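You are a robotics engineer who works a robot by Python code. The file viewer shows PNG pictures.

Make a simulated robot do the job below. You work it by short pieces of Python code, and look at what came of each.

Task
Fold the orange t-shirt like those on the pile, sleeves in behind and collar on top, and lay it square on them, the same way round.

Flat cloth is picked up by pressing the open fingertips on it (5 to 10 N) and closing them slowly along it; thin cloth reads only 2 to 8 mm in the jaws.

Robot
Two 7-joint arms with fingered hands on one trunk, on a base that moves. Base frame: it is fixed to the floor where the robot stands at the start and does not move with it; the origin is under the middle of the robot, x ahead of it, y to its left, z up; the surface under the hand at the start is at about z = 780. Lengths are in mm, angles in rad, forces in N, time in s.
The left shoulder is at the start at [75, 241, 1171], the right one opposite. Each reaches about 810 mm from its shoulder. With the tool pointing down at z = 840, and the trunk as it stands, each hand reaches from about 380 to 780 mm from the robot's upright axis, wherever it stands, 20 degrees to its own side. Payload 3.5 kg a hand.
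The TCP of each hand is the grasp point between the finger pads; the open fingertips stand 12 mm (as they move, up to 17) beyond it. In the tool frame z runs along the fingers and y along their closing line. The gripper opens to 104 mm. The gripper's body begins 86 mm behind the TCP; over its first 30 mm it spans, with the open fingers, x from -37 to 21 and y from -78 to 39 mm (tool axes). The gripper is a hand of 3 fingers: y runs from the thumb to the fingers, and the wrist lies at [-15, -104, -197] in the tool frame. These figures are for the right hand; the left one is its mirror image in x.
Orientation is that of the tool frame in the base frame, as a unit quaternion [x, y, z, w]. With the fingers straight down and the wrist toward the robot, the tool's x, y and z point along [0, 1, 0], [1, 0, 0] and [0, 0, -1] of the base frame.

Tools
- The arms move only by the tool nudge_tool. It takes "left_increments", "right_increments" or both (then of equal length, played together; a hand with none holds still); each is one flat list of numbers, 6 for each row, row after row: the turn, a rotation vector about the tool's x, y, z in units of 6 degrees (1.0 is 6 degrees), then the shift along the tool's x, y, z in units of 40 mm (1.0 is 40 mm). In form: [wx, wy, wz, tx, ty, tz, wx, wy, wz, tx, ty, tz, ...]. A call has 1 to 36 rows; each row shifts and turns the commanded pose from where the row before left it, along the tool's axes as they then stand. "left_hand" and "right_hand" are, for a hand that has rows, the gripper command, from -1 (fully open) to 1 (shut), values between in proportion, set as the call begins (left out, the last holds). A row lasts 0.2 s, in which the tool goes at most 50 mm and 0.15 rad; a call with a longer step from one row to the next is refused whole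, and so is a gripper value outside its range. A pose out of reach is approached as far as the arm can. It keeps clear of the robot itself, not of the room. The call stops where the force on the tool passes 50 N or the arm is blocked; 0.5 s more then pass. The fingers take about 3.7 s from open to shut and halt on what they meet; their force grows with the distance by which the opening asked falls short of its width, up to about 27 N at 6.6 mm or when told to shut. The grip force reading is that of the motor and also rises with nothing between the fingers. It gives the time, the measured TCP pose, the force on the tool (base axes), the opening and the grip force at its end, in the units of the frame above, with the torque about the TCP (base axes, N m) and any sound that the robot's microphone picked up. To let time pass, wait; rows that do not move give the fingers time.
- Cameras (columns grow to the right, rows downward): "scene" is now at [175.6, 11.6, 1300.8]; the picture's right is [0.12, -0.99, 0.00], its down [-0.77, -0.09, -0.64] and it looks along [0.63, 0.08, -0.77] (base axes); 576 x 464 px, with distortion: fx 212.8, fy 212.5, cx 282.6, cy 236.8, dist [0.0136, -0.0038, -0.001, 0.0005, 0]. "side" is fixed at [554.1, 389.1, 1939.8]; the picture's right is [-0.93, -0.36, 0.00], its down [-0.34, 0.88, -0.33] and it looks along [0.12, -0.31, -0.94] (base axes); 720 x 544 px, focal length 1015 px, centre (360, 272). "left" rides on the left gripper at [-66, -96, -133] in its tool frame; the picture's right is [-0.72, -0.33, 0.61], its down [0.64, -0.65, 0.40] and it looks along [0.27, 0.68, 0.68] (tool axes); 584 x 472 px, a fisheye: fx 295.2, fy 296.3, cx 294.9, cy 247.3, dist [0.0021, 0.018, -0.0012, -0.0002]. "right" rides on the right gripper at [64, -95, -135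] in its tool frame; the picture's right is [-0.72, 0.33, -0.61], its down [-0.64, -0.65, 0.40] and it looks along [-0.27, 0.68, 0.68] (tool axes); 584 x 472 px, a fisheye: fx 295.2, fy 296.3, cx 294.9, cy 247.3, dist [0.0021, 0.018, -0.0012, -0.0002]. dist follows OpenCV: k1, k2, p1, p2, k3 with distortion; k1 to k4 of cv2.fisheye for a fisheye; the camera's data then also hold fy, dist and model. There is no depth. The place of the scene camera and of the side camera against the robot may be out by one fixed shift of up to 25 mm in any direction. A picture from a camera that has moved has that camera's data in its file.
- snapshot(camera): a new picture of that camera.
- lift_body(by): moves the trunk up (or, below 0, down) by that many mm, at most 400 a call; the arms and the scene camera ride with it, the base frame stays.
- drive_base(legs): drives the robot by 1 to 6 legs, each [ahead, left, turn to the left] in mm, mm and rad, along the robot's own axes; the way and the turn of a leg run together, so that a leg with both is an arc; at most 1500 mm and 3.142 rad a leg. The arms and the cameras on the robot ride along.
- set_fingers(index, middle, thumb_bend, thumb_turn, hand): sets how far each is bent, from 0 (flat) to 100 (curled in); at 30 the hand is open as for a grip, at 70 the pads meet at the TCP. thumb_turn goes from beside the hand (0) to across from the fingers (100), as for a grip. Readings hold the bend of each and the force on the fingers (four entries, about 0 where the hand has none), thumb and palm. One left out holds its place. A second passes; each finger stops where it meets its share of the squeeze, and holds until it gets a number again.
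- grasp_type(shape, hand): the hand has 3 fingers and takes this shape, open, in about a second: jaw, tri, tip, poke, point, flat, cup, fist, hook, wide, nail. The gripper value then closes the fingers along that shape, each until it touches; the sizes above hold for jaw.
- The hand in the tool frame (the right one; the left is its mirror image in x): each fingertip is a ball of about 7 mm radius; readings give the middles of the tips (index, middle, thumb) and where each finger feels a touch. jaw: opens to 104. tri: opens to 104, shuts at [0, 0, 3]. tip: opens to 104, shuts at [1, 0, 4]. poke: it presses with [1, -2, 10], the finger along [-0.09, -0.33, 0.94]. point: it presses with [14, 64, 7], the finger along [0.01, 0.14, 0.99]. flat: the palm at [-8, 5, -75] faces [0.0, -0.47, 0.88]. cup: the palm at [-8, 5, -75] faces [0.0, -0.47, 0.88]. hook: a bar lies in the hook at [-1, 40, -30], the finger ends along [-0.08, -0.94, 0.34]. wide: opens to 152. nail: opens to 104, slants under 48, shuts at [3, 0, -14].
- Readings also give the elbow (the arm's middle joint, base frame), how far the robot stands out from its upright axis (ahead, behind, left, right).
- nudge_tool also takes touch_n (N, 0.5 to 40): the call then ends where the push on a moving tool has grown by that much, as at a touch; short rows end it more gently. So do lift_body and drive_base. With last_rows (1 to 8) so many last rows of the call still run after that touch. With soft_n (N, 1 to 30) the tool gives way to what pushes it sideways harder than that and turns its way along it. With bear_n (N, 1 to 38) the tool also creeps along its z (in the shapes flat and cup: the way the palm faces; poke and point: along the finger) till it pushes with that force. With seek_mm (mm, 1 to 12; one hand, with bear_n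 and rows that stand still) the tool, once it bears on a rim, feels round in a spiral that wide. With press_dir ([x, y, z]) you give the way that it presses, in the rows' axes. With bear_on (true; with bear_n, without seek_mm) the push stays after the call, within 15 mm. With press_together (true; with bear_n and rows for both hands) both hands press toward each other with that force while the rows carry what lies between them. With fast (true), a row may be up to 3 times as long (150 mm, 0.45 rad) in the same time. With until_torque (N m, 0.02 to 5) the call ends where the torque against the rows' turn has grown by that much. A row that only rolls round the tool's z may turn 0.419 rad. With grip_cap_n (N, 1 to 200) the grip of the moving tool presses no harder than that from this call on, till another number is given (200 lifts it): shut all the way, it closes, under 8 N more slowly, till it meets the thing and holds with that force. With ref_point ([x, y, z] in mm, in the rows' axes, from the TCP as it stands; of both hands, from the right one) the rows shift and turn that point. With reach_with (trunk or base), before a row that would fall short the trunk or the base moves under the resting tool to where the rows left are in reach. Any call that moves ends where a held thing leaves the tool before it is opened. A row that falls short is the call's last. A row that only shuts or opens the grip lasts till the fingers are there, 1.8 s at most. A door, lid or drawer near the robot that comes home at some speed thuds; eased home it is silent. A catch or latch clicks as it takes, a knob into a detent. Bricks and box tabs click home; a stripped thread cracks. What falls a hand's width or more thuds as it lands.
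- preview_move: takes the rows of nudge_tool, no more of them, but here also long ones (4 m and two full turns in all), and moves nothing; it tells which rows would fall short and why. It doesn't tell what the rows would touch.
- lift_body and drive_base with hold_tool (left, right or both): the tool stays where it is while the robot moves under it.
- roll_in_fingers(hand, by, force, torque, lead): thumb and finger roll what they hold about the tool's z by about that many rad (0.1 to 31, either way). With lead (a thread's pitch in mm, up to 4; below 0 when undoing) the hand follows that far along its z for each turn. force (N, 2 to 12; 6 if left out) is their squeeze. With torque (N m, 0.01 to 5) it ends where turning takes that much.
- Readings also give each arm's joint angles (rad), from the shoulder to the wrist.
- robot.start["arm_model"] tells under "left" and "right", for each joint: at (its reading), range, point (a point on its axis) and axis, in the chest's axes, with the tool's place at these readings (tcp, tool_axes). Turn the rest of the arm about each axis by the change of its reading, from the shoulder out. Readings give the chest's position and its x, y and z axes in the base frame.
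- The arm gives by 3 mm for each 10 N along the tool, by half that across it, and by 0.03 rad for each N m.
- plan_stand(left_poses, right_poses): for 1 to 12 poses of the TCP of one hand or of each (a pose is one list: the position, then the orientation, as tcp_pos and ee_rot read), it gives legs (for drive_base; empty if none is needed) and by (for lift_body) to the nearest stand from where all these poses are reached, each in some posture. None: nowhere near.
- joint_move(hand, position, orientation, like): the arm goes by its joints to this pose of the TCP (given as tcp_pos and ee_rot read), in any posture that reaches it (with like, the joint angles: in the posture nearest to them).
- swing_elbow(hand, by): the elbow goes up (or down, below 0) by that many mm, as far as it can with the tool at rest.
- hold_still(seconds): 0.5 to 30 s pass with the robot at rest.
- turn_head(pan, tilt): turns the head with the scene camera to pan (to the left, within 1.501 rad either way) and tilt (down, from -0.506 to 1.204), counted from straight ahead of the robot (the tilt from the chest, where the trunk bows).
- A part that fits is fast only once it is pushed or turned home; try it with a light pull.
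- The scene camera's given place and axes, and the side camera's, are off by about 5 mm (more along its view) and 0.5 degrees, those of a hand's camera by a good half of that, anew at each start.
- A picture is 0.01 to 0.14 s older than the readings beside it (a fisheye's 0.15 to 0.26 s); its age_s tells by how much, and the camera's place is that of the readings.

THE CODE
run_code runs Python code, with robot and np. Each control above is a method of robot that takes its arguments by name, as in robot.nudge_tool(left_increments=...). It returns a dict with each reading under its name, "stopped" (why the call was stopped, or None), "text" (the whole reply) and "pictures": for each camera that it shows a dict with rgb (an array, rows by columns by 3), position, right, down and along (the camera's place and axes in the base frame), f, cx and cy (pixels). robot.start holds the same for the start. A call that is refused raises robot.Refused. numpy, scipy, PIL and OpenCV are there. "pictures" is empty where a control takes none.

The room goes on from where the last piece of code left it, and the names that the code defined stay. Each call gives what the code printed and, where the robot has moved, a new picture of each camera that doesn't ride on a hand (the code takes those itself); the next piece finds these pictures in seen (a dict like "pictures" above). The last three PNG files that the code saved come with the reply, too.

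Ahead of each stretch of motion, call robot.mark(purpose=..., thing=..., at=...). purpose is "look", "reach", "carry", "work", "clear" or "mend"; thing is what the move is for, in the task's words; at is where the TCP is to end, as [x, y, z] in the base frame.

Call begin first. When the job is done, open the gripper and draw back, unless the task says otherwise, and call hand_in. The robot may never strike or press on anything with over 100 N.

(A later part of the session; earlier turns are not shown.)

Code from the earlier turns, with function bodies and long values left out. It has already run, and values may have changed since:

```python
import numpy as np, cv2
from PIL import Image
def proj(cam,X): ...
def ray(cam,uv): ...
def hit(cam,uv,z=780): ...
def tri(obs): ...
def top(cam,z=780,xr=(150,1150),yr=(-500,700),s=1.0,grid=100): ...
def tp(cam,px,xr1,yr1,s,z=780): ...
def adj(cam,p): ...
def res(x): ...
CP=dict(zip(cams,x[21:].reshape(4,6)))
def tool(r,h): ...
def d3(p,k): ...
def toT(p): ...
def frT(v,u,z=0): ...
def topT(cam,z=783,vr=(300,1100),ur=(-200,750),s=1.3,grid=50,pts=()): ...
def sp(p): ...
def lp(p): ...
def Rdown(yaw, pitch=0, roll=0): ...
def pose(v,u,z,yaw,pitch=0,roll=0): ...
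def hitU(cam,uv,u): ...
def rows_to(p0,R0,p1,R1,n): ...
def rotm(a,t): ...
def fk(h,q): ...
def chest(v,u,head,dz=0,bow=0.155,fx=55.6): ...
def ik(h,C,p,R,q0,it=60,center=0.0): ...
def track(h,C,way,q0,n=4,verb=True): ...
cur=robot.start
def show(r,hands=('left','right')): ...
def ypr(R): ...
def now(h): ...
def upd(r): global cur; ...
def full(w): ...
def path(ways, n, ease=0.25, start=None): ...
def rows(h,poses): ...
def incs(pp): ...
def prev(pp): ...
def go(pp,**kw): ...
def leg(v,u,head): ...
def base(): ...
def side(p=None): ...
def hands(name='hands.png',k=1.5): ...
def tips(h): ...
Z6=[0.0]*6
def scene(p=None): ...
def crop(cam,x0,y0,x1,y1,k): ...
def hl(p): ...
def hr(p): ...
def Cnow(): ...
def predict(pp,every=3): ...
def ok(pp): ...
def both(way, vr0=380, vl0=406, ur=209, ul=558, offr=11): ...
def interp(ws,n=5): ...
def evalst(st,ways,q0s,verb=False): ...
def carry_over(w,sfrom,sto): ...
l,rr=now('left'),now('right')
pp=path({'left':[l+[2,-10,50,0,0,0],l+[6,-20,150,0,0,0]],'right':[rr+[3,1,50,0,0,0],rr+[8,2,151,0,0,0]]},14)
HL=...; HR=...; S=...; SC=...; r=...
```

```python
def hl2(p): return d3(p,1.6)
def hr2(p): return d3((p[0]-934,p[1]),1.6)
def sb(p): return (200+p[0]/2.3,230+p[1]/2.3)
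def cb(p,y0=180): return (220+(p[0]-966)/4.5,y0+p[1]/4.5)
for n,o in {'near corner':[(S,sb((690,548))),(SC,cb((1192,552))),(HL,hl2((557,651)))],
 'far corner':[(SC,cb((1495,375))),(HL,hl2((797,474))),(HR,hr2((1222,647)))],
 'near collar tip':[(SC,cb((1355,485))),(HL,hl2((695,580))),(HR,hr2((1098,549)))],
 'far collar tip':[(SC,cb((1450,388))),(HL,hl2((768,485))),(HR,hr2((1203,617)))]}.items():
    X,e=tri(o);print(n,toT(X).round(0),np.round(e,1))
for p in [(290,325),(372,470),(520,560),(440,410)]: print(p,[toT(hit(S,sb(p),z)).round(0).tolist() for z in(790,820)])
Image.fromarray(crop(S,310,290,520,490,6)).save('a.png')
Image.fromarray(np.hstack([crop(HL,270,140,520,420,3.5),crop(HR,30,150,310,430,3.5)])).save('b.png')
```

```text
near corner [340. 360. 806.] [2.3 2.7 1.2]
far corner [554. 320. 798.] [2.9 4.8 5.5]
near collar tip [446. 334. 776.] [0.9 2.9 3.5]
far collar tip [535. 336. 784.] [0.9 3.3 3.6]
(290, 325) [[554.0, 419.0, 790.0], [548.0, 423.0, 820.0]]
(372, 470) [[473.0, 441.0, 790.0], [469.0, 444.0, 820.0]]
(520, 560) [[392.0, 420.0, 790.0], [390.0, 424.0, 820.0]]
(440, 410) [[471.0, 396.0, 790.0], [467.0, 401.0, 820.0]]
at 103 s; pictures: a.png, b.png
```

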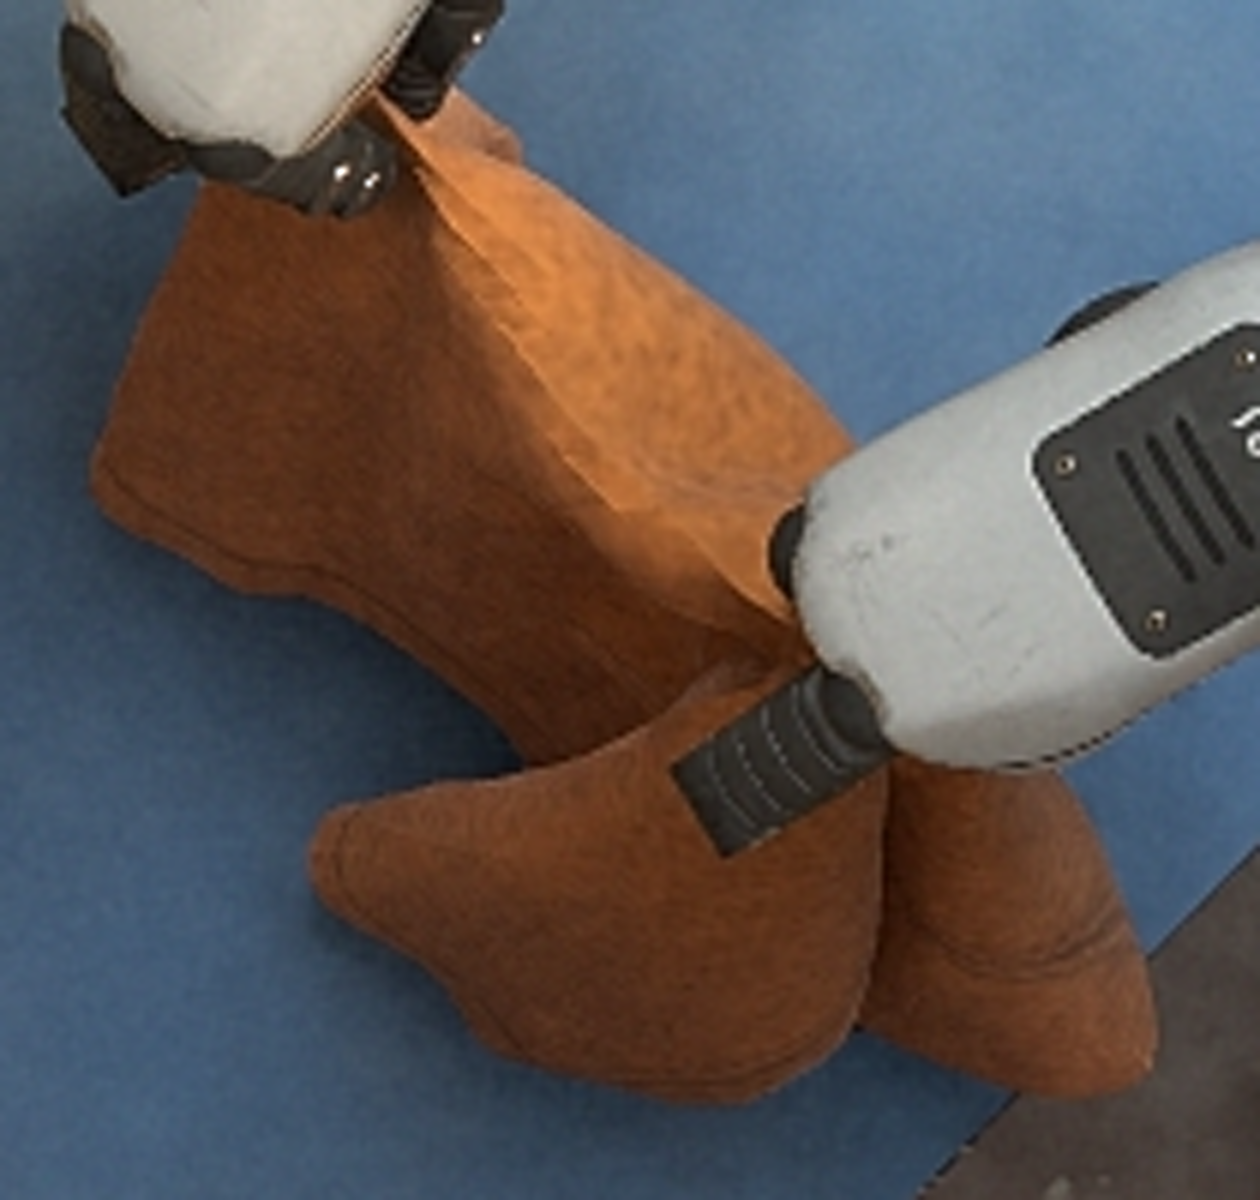

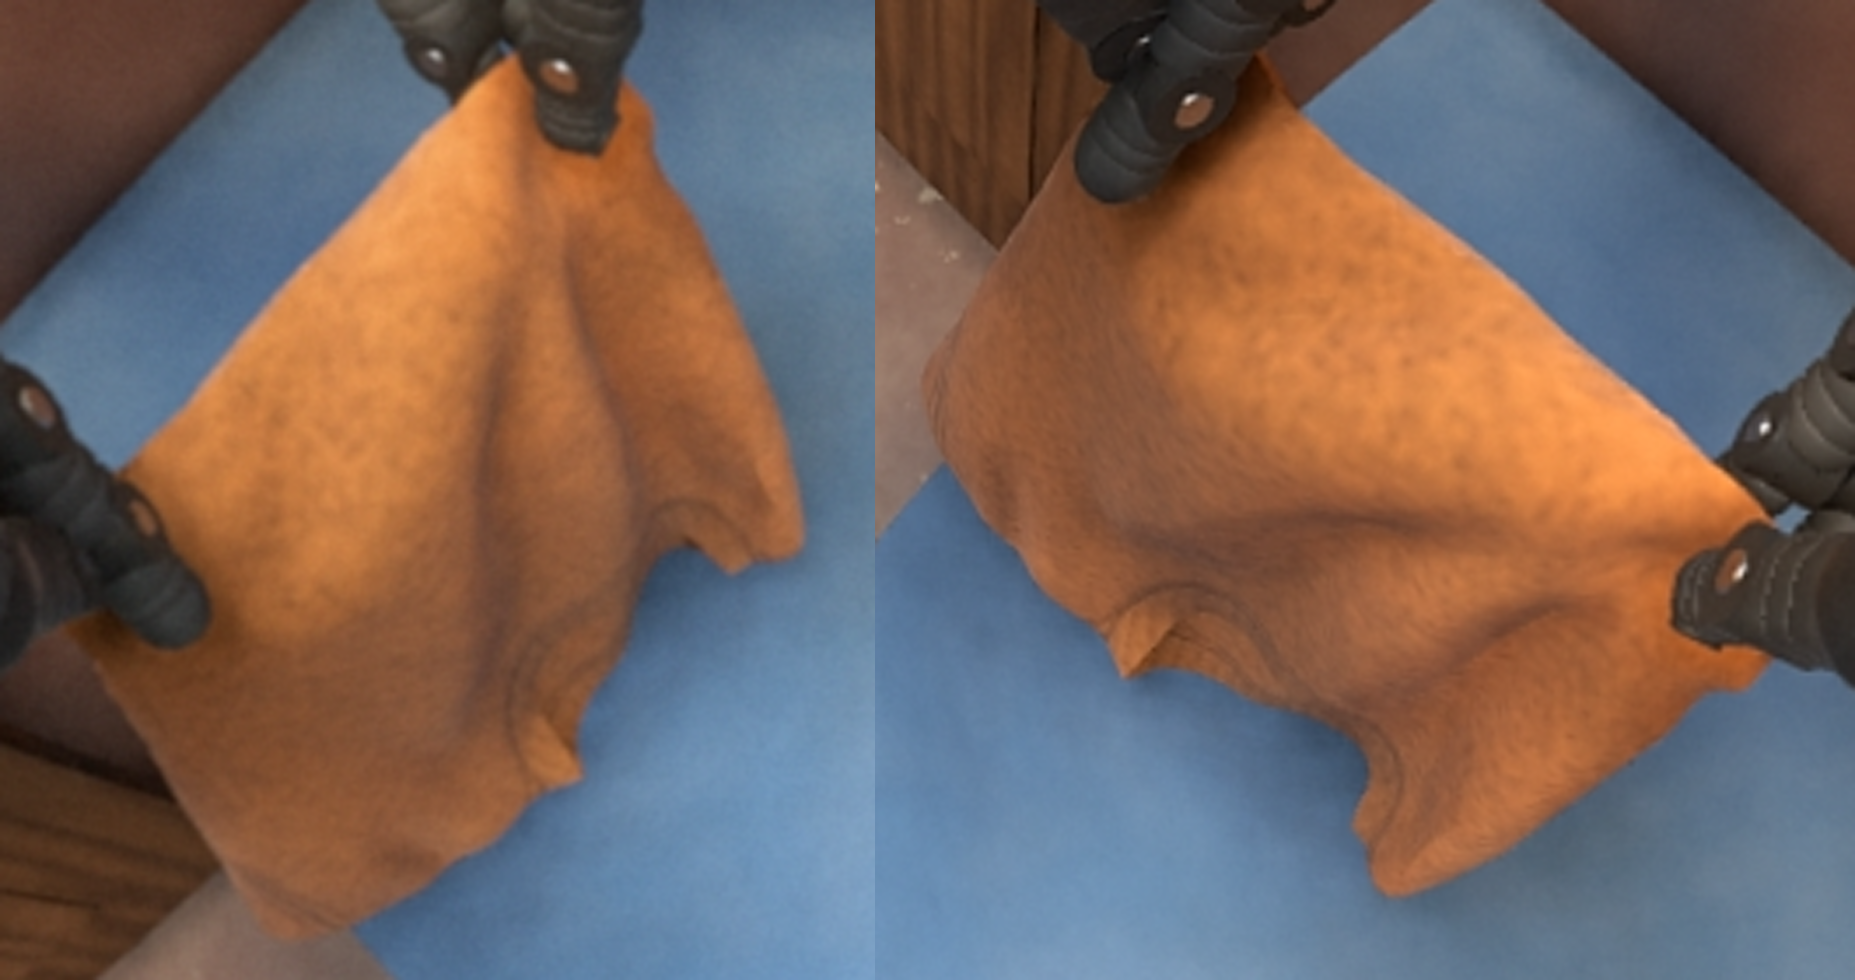

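```python
robot.mark(purpose='mend',thing='orange t-shirt: lay it out again to redo the near fold',at=[float(a) for a in frT(575,385,805)])
l0,r0=now('left'),now('right')
def rel(ds,l=None,r=None):
    l=l0 if l is None else l;r=r0 if r is None else r
    return {'left':[l+full(d) for d in ds],'right':[r+full(d) for d in ds]}
pp=path(rel([(25,8,0),(42,22,-10),(45,32,-27),(45,5,-50),(45,-12,-72)]),18,ease=0.15)
prev(pp)
if ok(pp):
    r=go(pp)
    HL,HR=hands(k=1.6);S=side();SC=scene()
    Image.fromarray(np.hstack([crop(S,200,230,620,544,2.3)[:720],crop(SC,220,180,400,340,4.5)[:720]])).save('b.png')
```

```text
left_increments max step 9.7 mm 0.0 deg
right_increments max step 9.7 mm 0.0 deg
every row is in reach
t 106.8 stopped None
  left [457.4 358.  929.3] ypr [75.2  0.1 -7. ] F [0.1, 0.9, 1.2] w 2.4 gf 26.8 elb [ 234.  483. 1204.] q [ 1.86  0.08 -1.86  1.85  1.11 -1.68  2.45]
  right [578.  372.6 928.9] ypr [89.2 -0.1  2.1] F [-0.6, 1.1, 0.9] w 0.0 gf 27.4 elb [ 602.   -7. 1174.] q [ 1.76  0.56 -1.76  1.56  1.52 -0.75  0.19]
at 108 s; pictures: scene, side, hands.png, b.png
```

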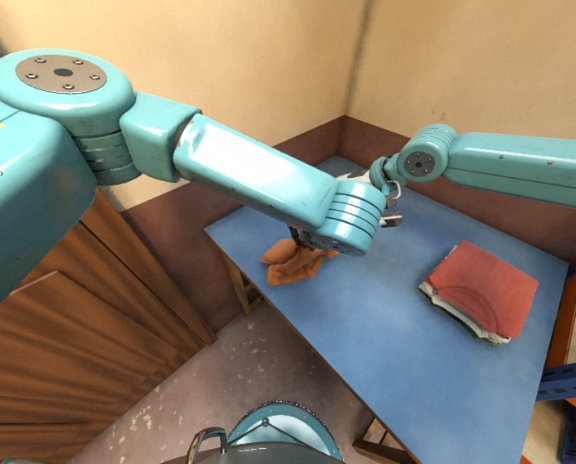

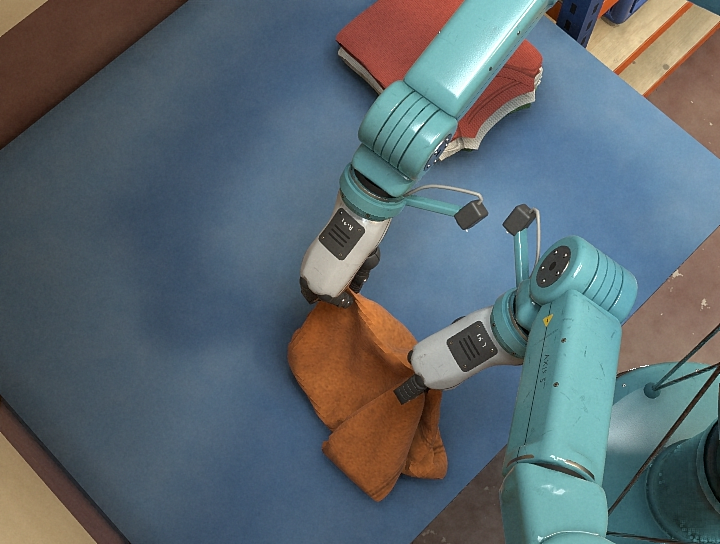

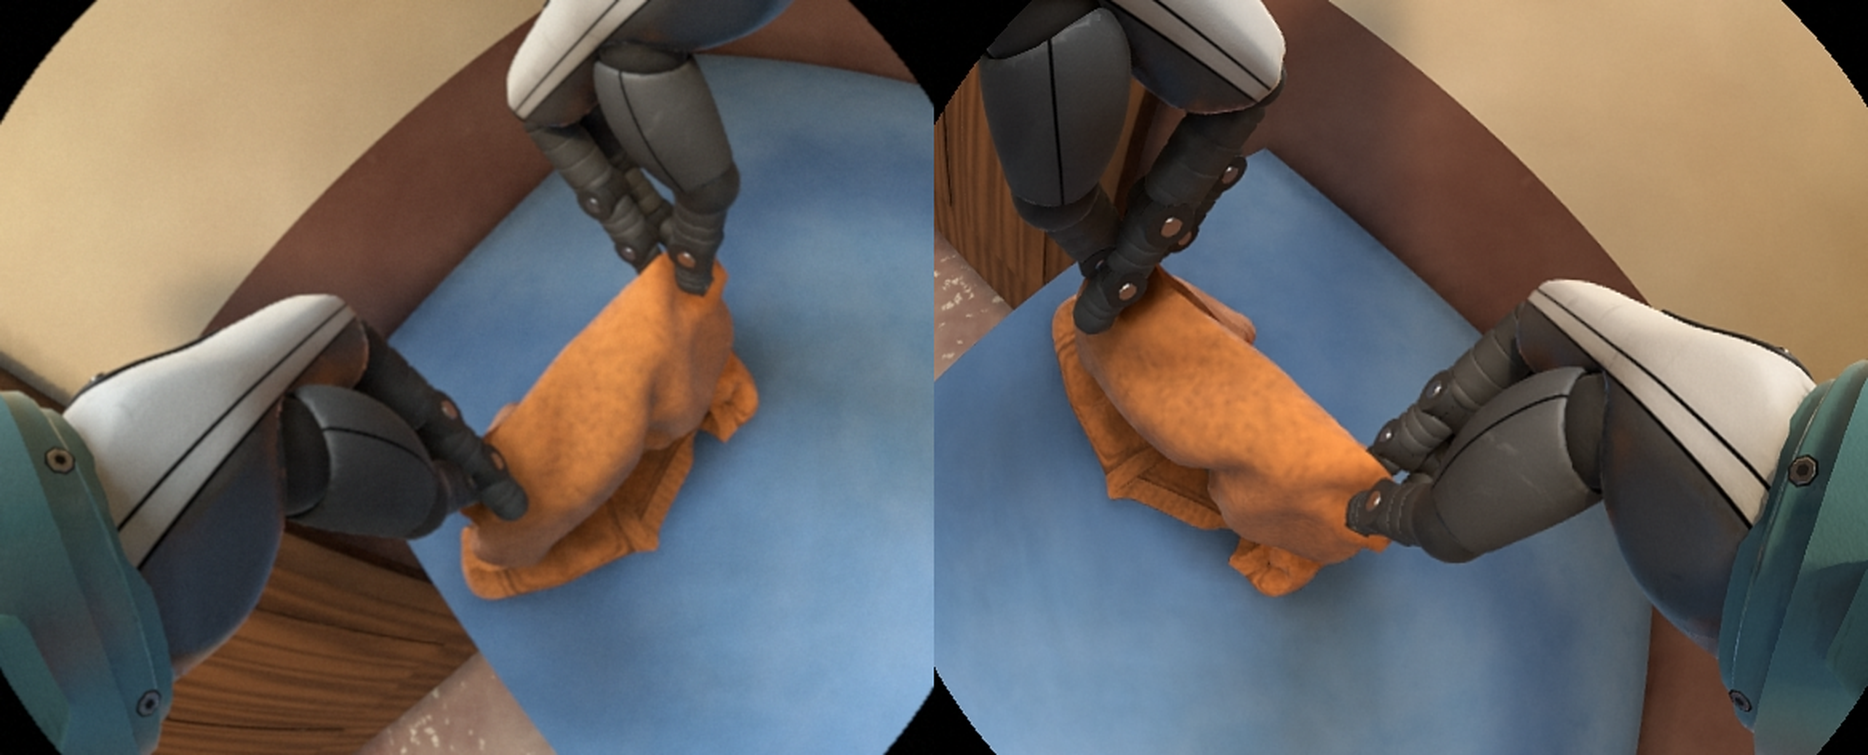

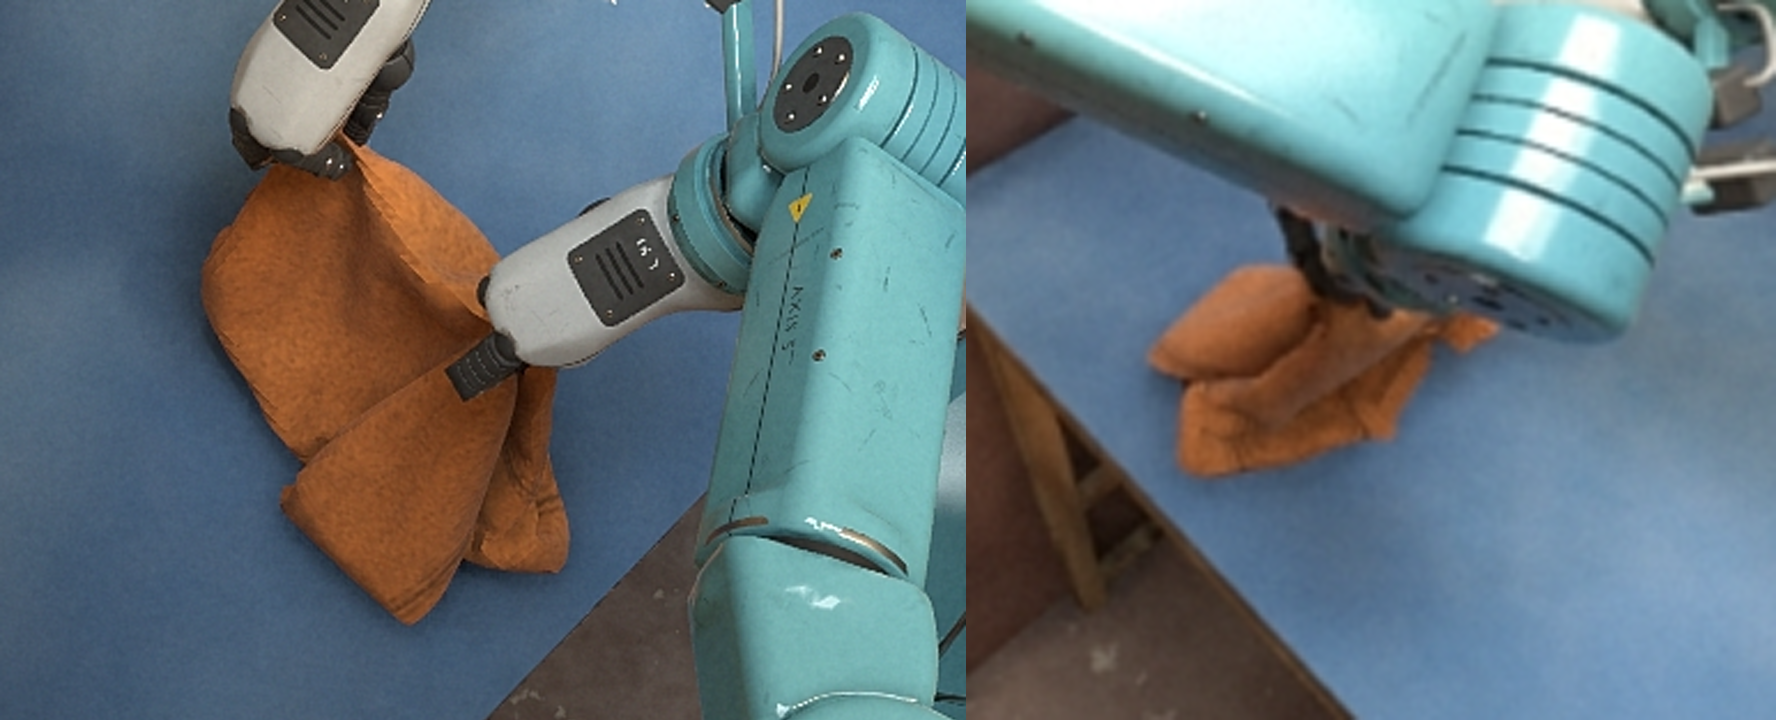

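```python
l0,r0=now('left'),now('right')
pp=path(rel([(-4,48,2,0,5),(-10,98,-45,0,12),(-16,143,-103,0,18)]),14,ease=0.2)
prev(pp);predict(pp,7)
if ok(pp):
    r=go(pp)
    HL,HR=hands(k=1.6);S=side();SC=scene()
    Image.fromarray(np.hstack([crop(S,150,230,570,544,2.3)[:720],crop(SC,220,180,400,340,4.5)[:720]])).save('b.png')
```

```text
left_increments max step 17.8 mm 1.7 deg
right_increments max step 17.8 mm 1.7 deg
every row is in reach
l [449. 441. 903.  75.  10.  -7.] e0 elb [ 211.  510. 1197.] u range 91 524 q4,6,7 [ 1.88 -1.64  2.45]
l [441. 501. 826.  75.  18.  -7.] e0 elb [ 208.  514. 1151.] u range 126 530 q4,6,7 [ 1.76 -1.57  2.53]
r [570. 456. 902.  89.  10.   2.] e0 elb [ 583.   46. 1139.] u range 40 225 q4,6,7 [ 1.31 -0.54  0.15]
r [562. 516. 826.  89.  18.   2.] e0 elb [ 537.   94. 1069.] u range 87 212 q4,6,7 [ 0.92 -0.32 -0.22]
t 111.7 stopped None
  left [441.6 500.7 826.8] ypr [75.2 17.9 -7.2] F [0.3, 0.2, 0.2] w 2.4 gf 27.1 elb [ 199.  520. 1138.] q [ 1.67  0.23 -2.17  1.76  0.59 -1.6   2.48]
  right [562.  515.7 826.7] ypr [89.3 17.9  1.9] F [0.2, -0.1, 0.9] w 0.0 gf 27.3 elb [ 538.   93. 1068.] q [ 1.39  0.15 -1.64  0.92  1.57 -0.33 -0.21]
at 112 s; pictures: scene, side, hands.png, b.png
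```

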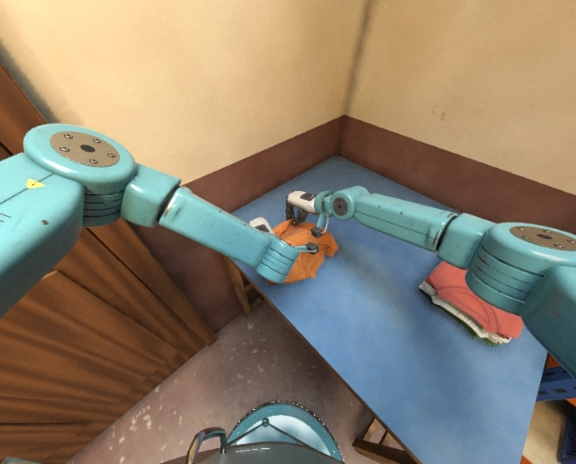

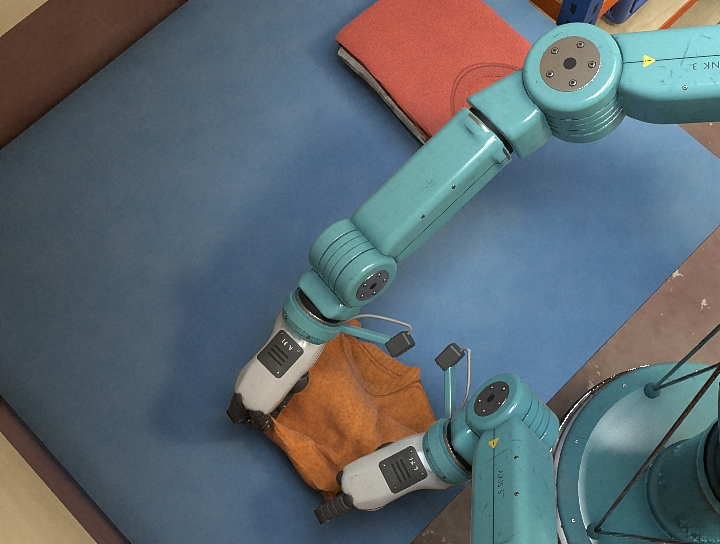

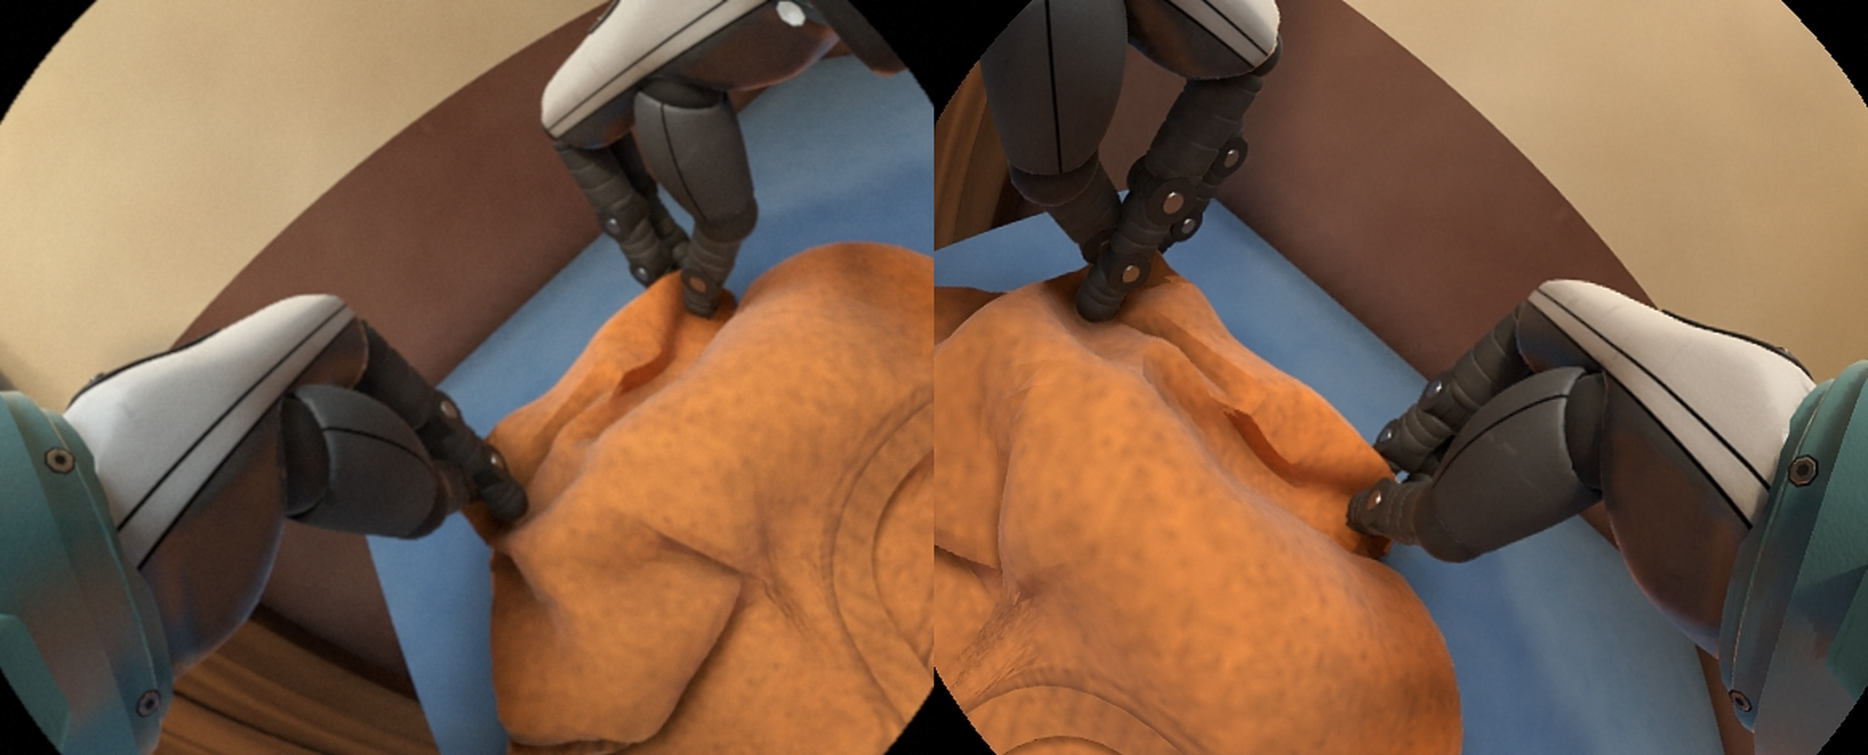

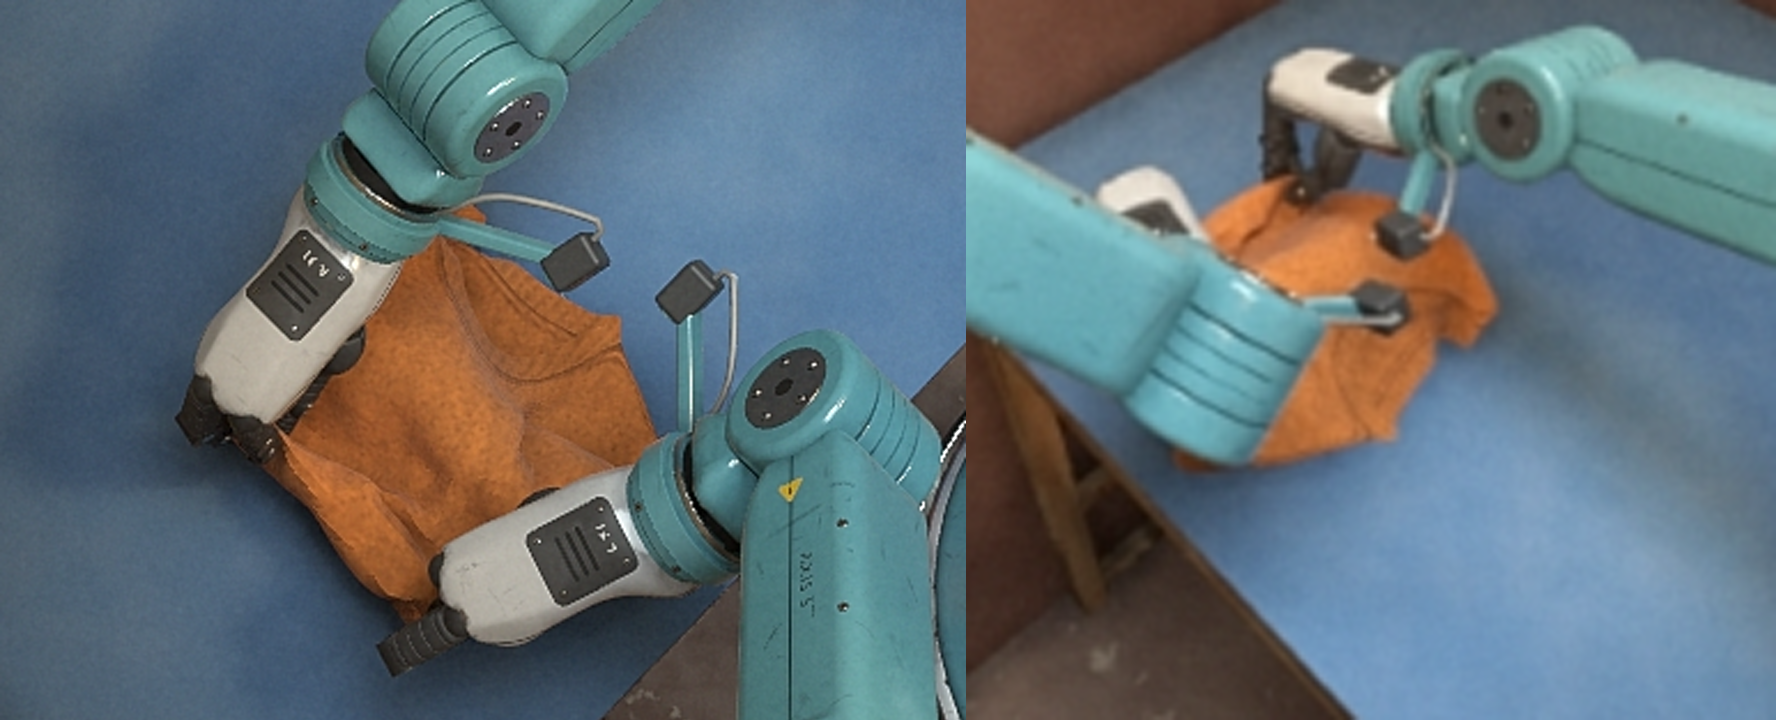

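```python
l0,r0=now('left'),now('right')
pp=path(rel([(-6,32,-8,0,5)]),5)
prev(pp)
if ok(pp):
    r=go(pp)
    l0,r0=now('left'),now('right')
    pp=path(rel([(0,3,8)]),5)
    r=go(pp,left_hand=0.3,right_hand=0.3)
    pp=path({'left':[(438,515,880,75,16,-4),(425,440,915,72,5,0)],'right':[(560,530,880,89,16,1),(590,430,915,88,5,0)]},9)
    prev(pp)
    r=go(pp,left_hand=0.13,right_hand=0.13)
    HL,HR=hands(k=1.6);S=side();SC=scene()
    Image.fromarray(topT(S,788,vr=(330,680),ur=(260,640),s=3,grid=20)).save('a.png')
```

```text
left_increments max step 8.2 mm 1.2 deg
right_increments max step 8.2 mm 1.2 deg
every row is in reach
t 113.3 stopped None
  left [435.4 532.2 818.3] ypr [75.2 23.1 -7.3] F [0.3, 0.1, -0.6] w 2.4 gf 27.3 elb [ 185.  528. 1119.] q [ 1.61  0.29 -2.17  1.72  0.44 -1.63  2.46]
  right [556.3 548.  818.5] ypr [89.  22.9  2.1] F [-0.3, -0.5, 0.4] w 0.0 gf 27.7 elb [ 501.  119. 1042.] q [ 1.27  0.01 -1.43  0.68  1.75 -0.32 -0.62]
t 114.7 stopped None
  left [435.5 535.3 826.6] ypr [75.  23.1 -7.1] F [0.4, 1.0, -1.0] w 35.0 gf 0.0 elb [ 182.  532. 1125.] q [ 1.62  0.3  -2.16  1.74  0.45 -1.63  2.44]
  right [556.7 551.  826.4] ypr [89.  22.9  2.1] F [0.5, 0.4, -0.1] w 36.4 gf 0.0 elb [ 503.  120. 1047.] q [ 1.29  0.01 -1.44  0.69  1.74 -0.32 -0.58]
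left_increments max step 21.2 mm 3.0 deg
right_increments max step 25.4 mm 2.7 deg
every row is in reach
t 117.0 stopped None
  left [425.2 440.9 915. ] ypr [72.   5.   0.2] F [0.3, 0.5, 0.1] w 44.9 gf 0.0 elb [ 193.  527. 1182.] q [ 1.79  0.28 -1.87  1.92  0.96 -1.74  2.23]
  right [590.  429.7 914.8] ypr [88.   5.2 -0.1] F [-0.6, 1.0, 0.2] w 43.5 gf 0.0 elb [ 589.   35. 1166.] q [ 1.74  0.41 -1.82  1.36  1.51 -0.6   0.17]
at 117 s; pictures: scene, side, hands.png, a.png
```

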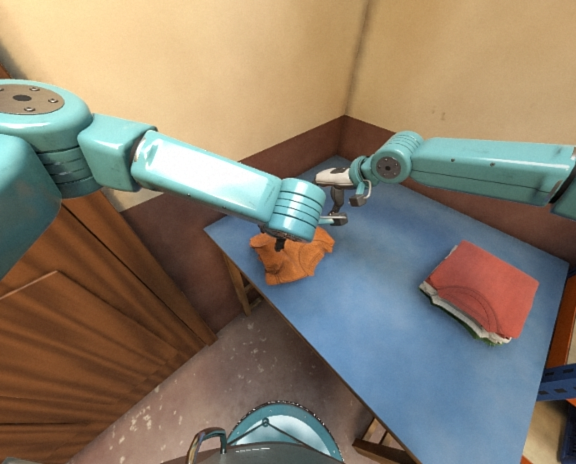

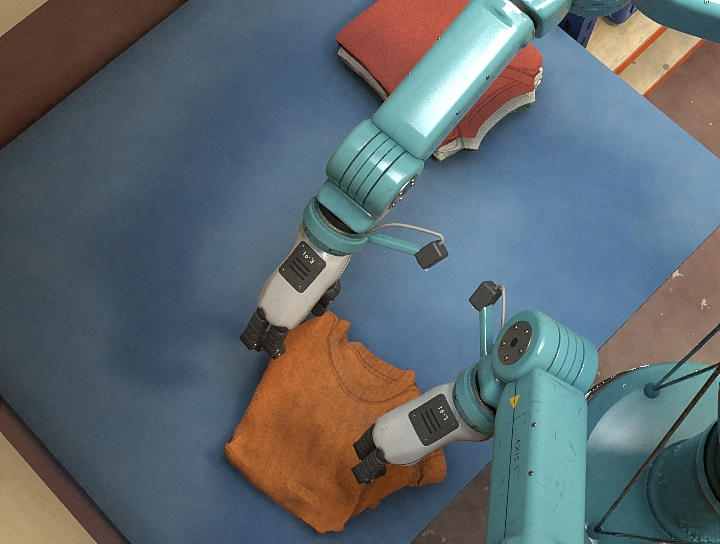

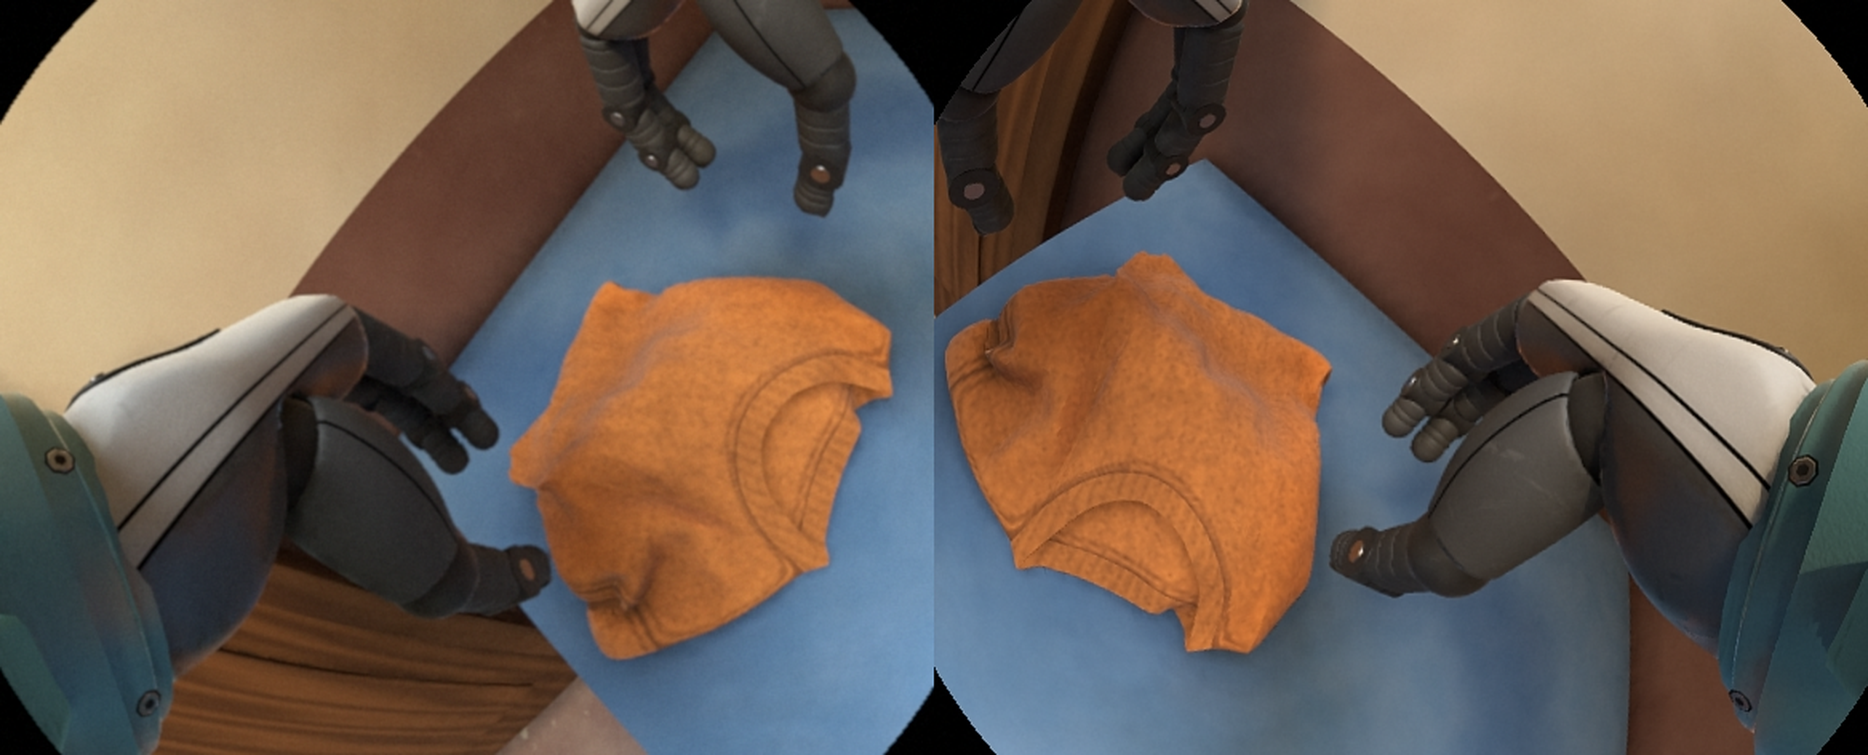

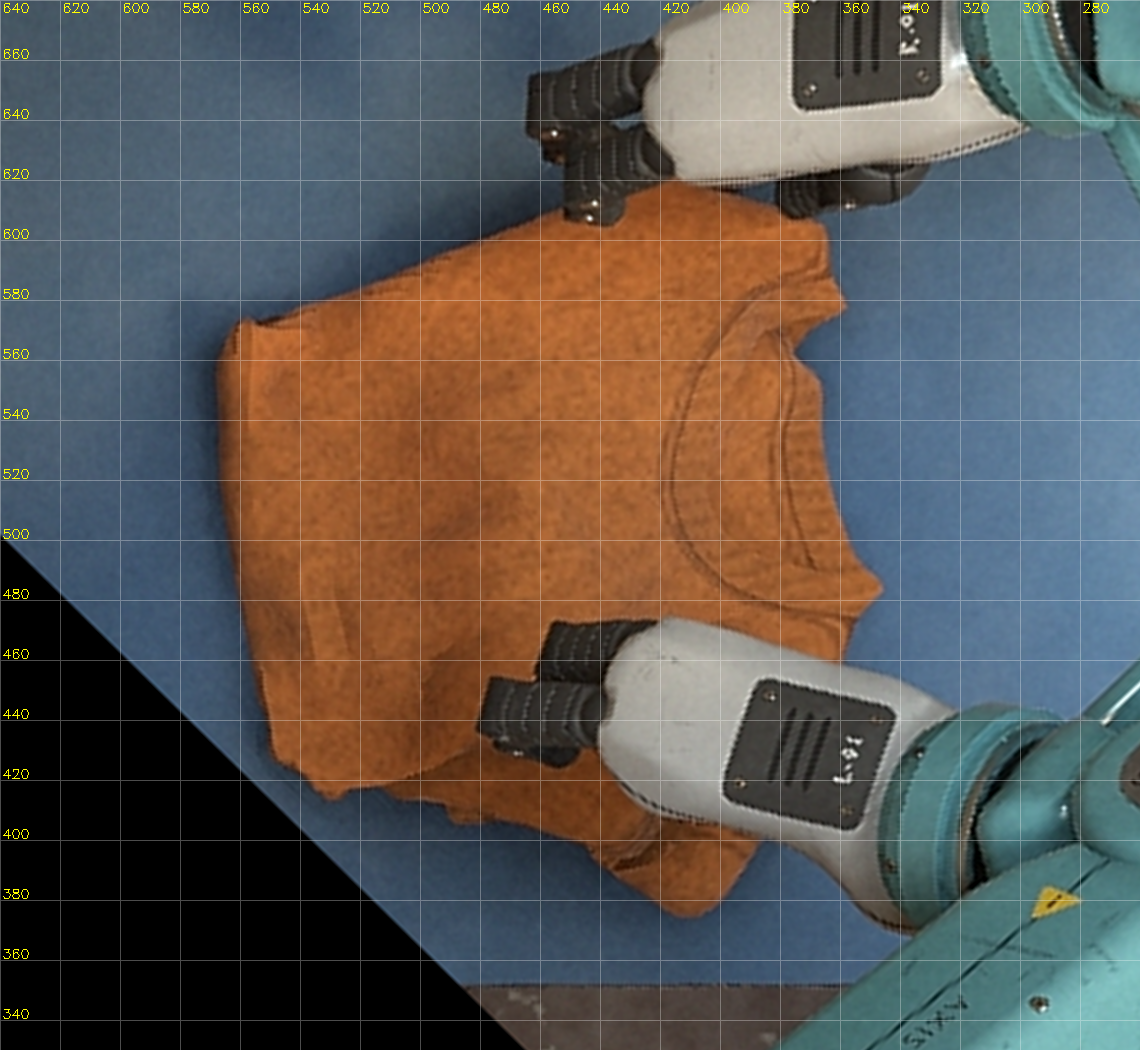

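```python
Rs={h:tool(robot.start,h)[1] for h in('left','right')}
def hcam(h,p):
    R=tool(cur,h)[1]@Rs[h].T
    return adj(p,np.r_[R@CP[h][:3],R@CP[h][3:]])
def sweep(cams,vr,ur,zs,s=1.0,win=7):
    best=[]
    for z in zs:
        ims=[]
        for c in cams:
            g=cv2.cvtColor(topT(c,z,vr,ur,s,grid=0),cv2.COLOR_RGB2GRAY).astype(np.float32)
            g=cv2.GaussianBlur(g,(0,0),0.9*s);g=g-cv2.GaussianBlur(g,(0,0),4*s);g=g/np.sqrt(cv2.GaussianBlur(g*g,(0,0),4*s)+.3);ims.append(g)
        sc=0;n=0
        for i in range(len(ims)):
            for j in range(i): sc=sc+cv2.GaussianBlur(ims[i]*ims[j],(0,0),win*s);n+=1
        best.append(sc/n)
    b=np.array(best);return np.array(zs)[b.argmax(0)],b.max(0)
def hmap(cams,vr,ur,zs,name,k=3,win=6):
    H,Q=sweep(cams,vr,ur,zs,win=win)
    col=cv2.applyColorMap(np.clip((H-zs[0])/(zs[-1]-zs[0])*255,0,255).astype(np.uint8),cv2.COLORMAP_TURBO)[...,::-1].copy();col[Q<0.25]=0
    col=cv2.resize(col,None,fx=k,fy=k,interpolation=cv2.INTER_NEAREST)
    ref=topT(cams[0],790,vr,ur,k,grid=20)
    for i in range(10,H.shape[0],20):
        for j in range(10,H.shape[1],20):
            if Q[i,j]>=.25: cv2.putText(col,str(int(H[i,j]-780)),(j*k-8,i*k+4),0,0.45,(255,255,255),1)
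    Image.fromarray(np.hstack([ref,col[:ref.shape[0],:ref.shape[1]]])).save(name);return H,Q
CL,CR=hcam('left',HL),hcam('right',HR)
H,Q=hmap([CL,CR],(360,640),(320,600),np.arange(765,850,1.5),'a.png')
```

```text
at 117 s; pictures: a.png
```

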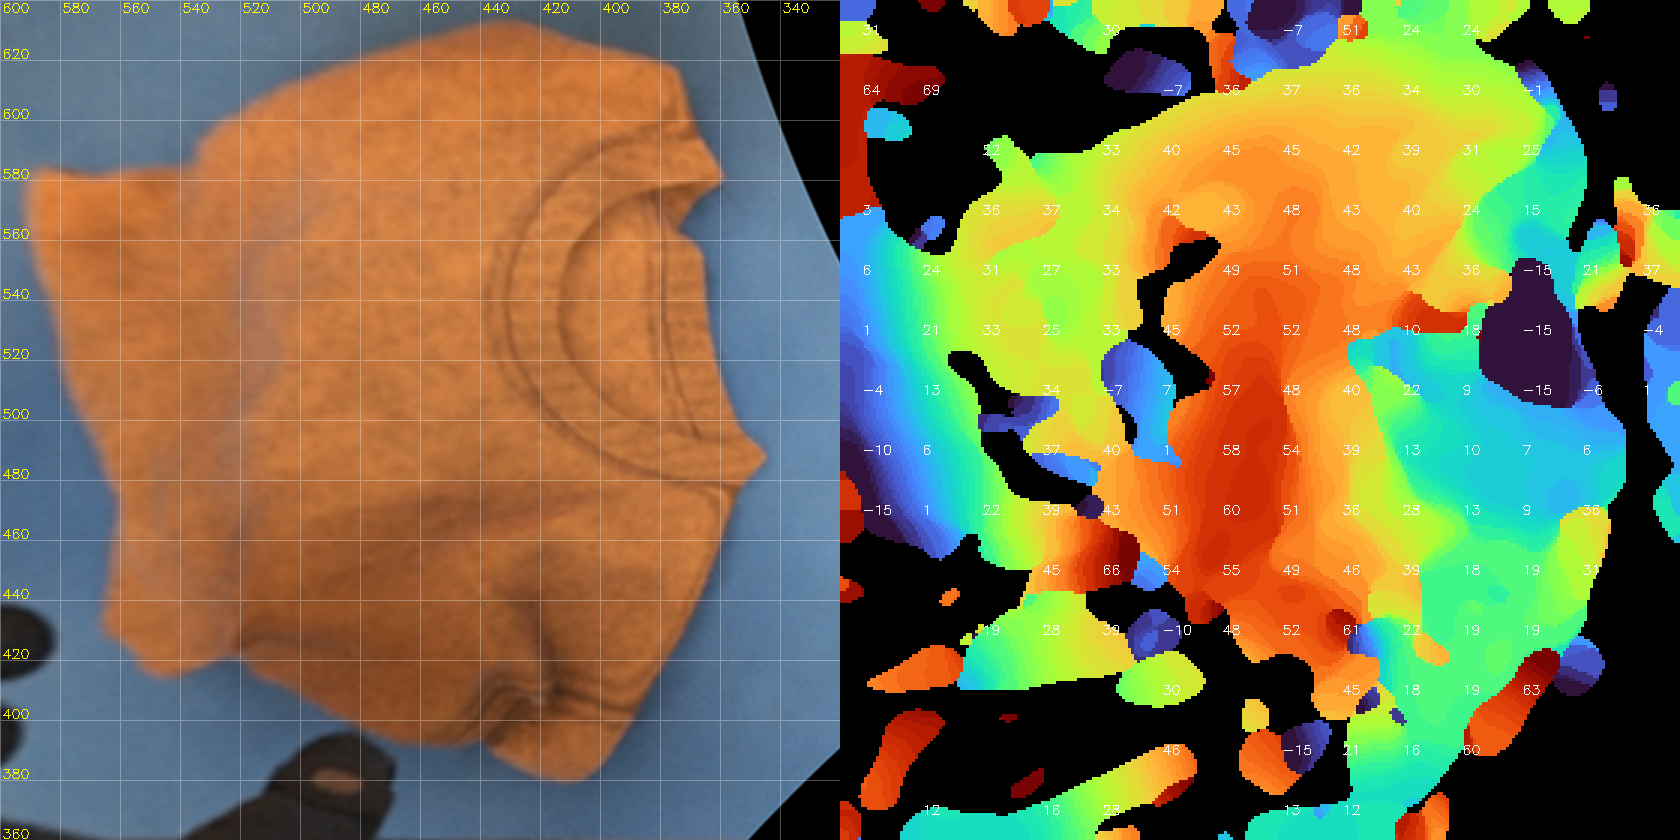

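```python
WL=[(434,393,800,-20),(436,460,950,-12,0,10),(440,560,1100,-5,0,20),(440,575,1215,-5,0,25),(440,400,1020,-5,0,20),(440,215,810,-5,0,8)]
WR=[(588,396,800,88),(596,460,950,88,20),(604,555,1100,88,40),(606,572,1215,88,45),(608,400,1020,80,30),(608,205,810,65,12)]
pp=path({'left':WL,'right':WR},36,ease=0)
predict(pp,3);prev(pp)
```

```text
l [429. 409. 838.  26.   3.   0.] e0 elb [ 153.  555. 1160.] u range 113 561 q4,6,7 [ 2.02 -1.11  1.76]
l [431. 396. 806.  -6.   1.   0.] e0 elb [ 150.  558. 1171.] u range 158 568 q4,6,7 [ 1.89 -0.56  1.33]
l [434. 393. 800. -20.   0.   0.] e0 elb [ 169.  544. 1194.] u range 181 567 q4,6,7 [ 1.79 -0.26  1.15]
l [435. 421. 867. -16.   0.   4.] e0 elb [ 154.  540. 1259.] u range 179 579 q4,6,7 [ 1.9  -0.3   1.16]
l [437. 483. 985. -10.   0.  12.] e0 elb [ 109.  513. 1349.] u range 197 588 q4,6,7 [ 1.94 -0.33  0.76]
l [ 440.  553. 1079.   -5.    0.   19.] e0 elb [  70.  511. 1370.] u range 237 587 q4,6,7 [ 1.78 -0.52  0.24]
l [ 440.  574. 1205.   -5.    0.   25.] e0 elb [  51.  496. 1391.] u range 252 571 q4,6,7 [ 1.56 -0.82 -0.06]
l [ 440.  541. 1177.   -5.    0.   24.] e0 elb [  52.  485. 1399.] u range 218 573 q4,6,7 [ 1.7  -0.73  0.11]
l [ 440.  445. 1070.   -5.    0.   22.] e0 elb [ 106.  423. 1424.] u range 130 571 q4,6,7 [ 2.02 -0.41  0.89]
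l [440. 363. 978.  -5.   0.  18.] e0 elb [ 176.  422. 1381.] u range 73 549 q4,6,7 [ 2.13 -0.61  1.56]
l [440. 288. 894.  -5.   0.  14.] e0 elb [ 242.  414. 1308.] u range 44 512 q4,6,7 [ 2.08 -0.81  1.81]
l [440. 215. 810.  -5.   0.   8.] e0 elb [ 285.  386. 1221.] u range 34 464 q4,6,7 [ 1.92 -0.91  1.96]
r [589. 407. 837.  88.   2.  -0.] e0 elb [ 587.   35. 1132.] u range 19 222 q4,6,7 [ 1.32 -0.53  0.18]
r [588. 398. 806.  88.   0.  -0.] e0 elb [ 584.   37. 1117.] u range 16 220 q4,6,7 [ 1.29 -0.51  0.16]
r [588. 396. 800.  88.   0.  -0.] e0 elb [ 583.   37. 1114.] u range 16 219 q4,6,7 [ 1.28 -0.5   0.16]
r [592. 423. 867.  88.   9.   0.] e0 elb [ 592.   24. 1137.] u range 10 223 q4,6,7 [ 1.38 -0.44  0.23]
r [598. 482. 985.  88.  25.   0.] e0 elb [ 593.   27. 1164.] u range 24 225 q4,6,7 [ 1.37 -0.33  0.27]
r [ 603.  548. 1079.   88.   38.    0.] e0 elb [ 576.   65. 1176.] u range 65 223 q4,6,7 [ 1.16 -0.23  0.05]
r [ 606.  571. 1205.   88.   45.    0.] e0 elb [ 558.   89. 1213.] u range 85 216 q4,6,7 [ 0.97 -0.36 -0.17]
r [ 607.  539. 1177.   87.   42.    0.] e0 elb [ 577.   52. 1224.] u range 52 222 q4,6,7 [ 1.2  -0.28  0.15]
r [ 608.  445. 1070.   82.   34.    0.] e0 elb [ 607.  -32. 1186.] u range -32 227 q4,6,7 [ 1.66 -0.39  0.78]
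r [608. 362. 978.  78.  27.   0.] e0 elb [ 609.  -95. 1142.] u range -98 227 q4,6,7 [ 1.91 -0.52  0.91]
r [608. 284. 894.  72.  19.   0.] e0 elb [ 597. -147. 1112.] u range -157 225 q4,6,7 [ 2.04 -0.6   1.02]
r [608. 205. 810.  65.  12.   0.] e0 elb [ 578. -188. 1091.] u range -208 217 q4,6,7 [ 2.06 -0.62  1.14]
left_increments max step 50.6 mm 16.8 deg
right_increments max step 50.3 mm 6.1 deg
every row is in reach
at 117 s; pictures: scene, side
```

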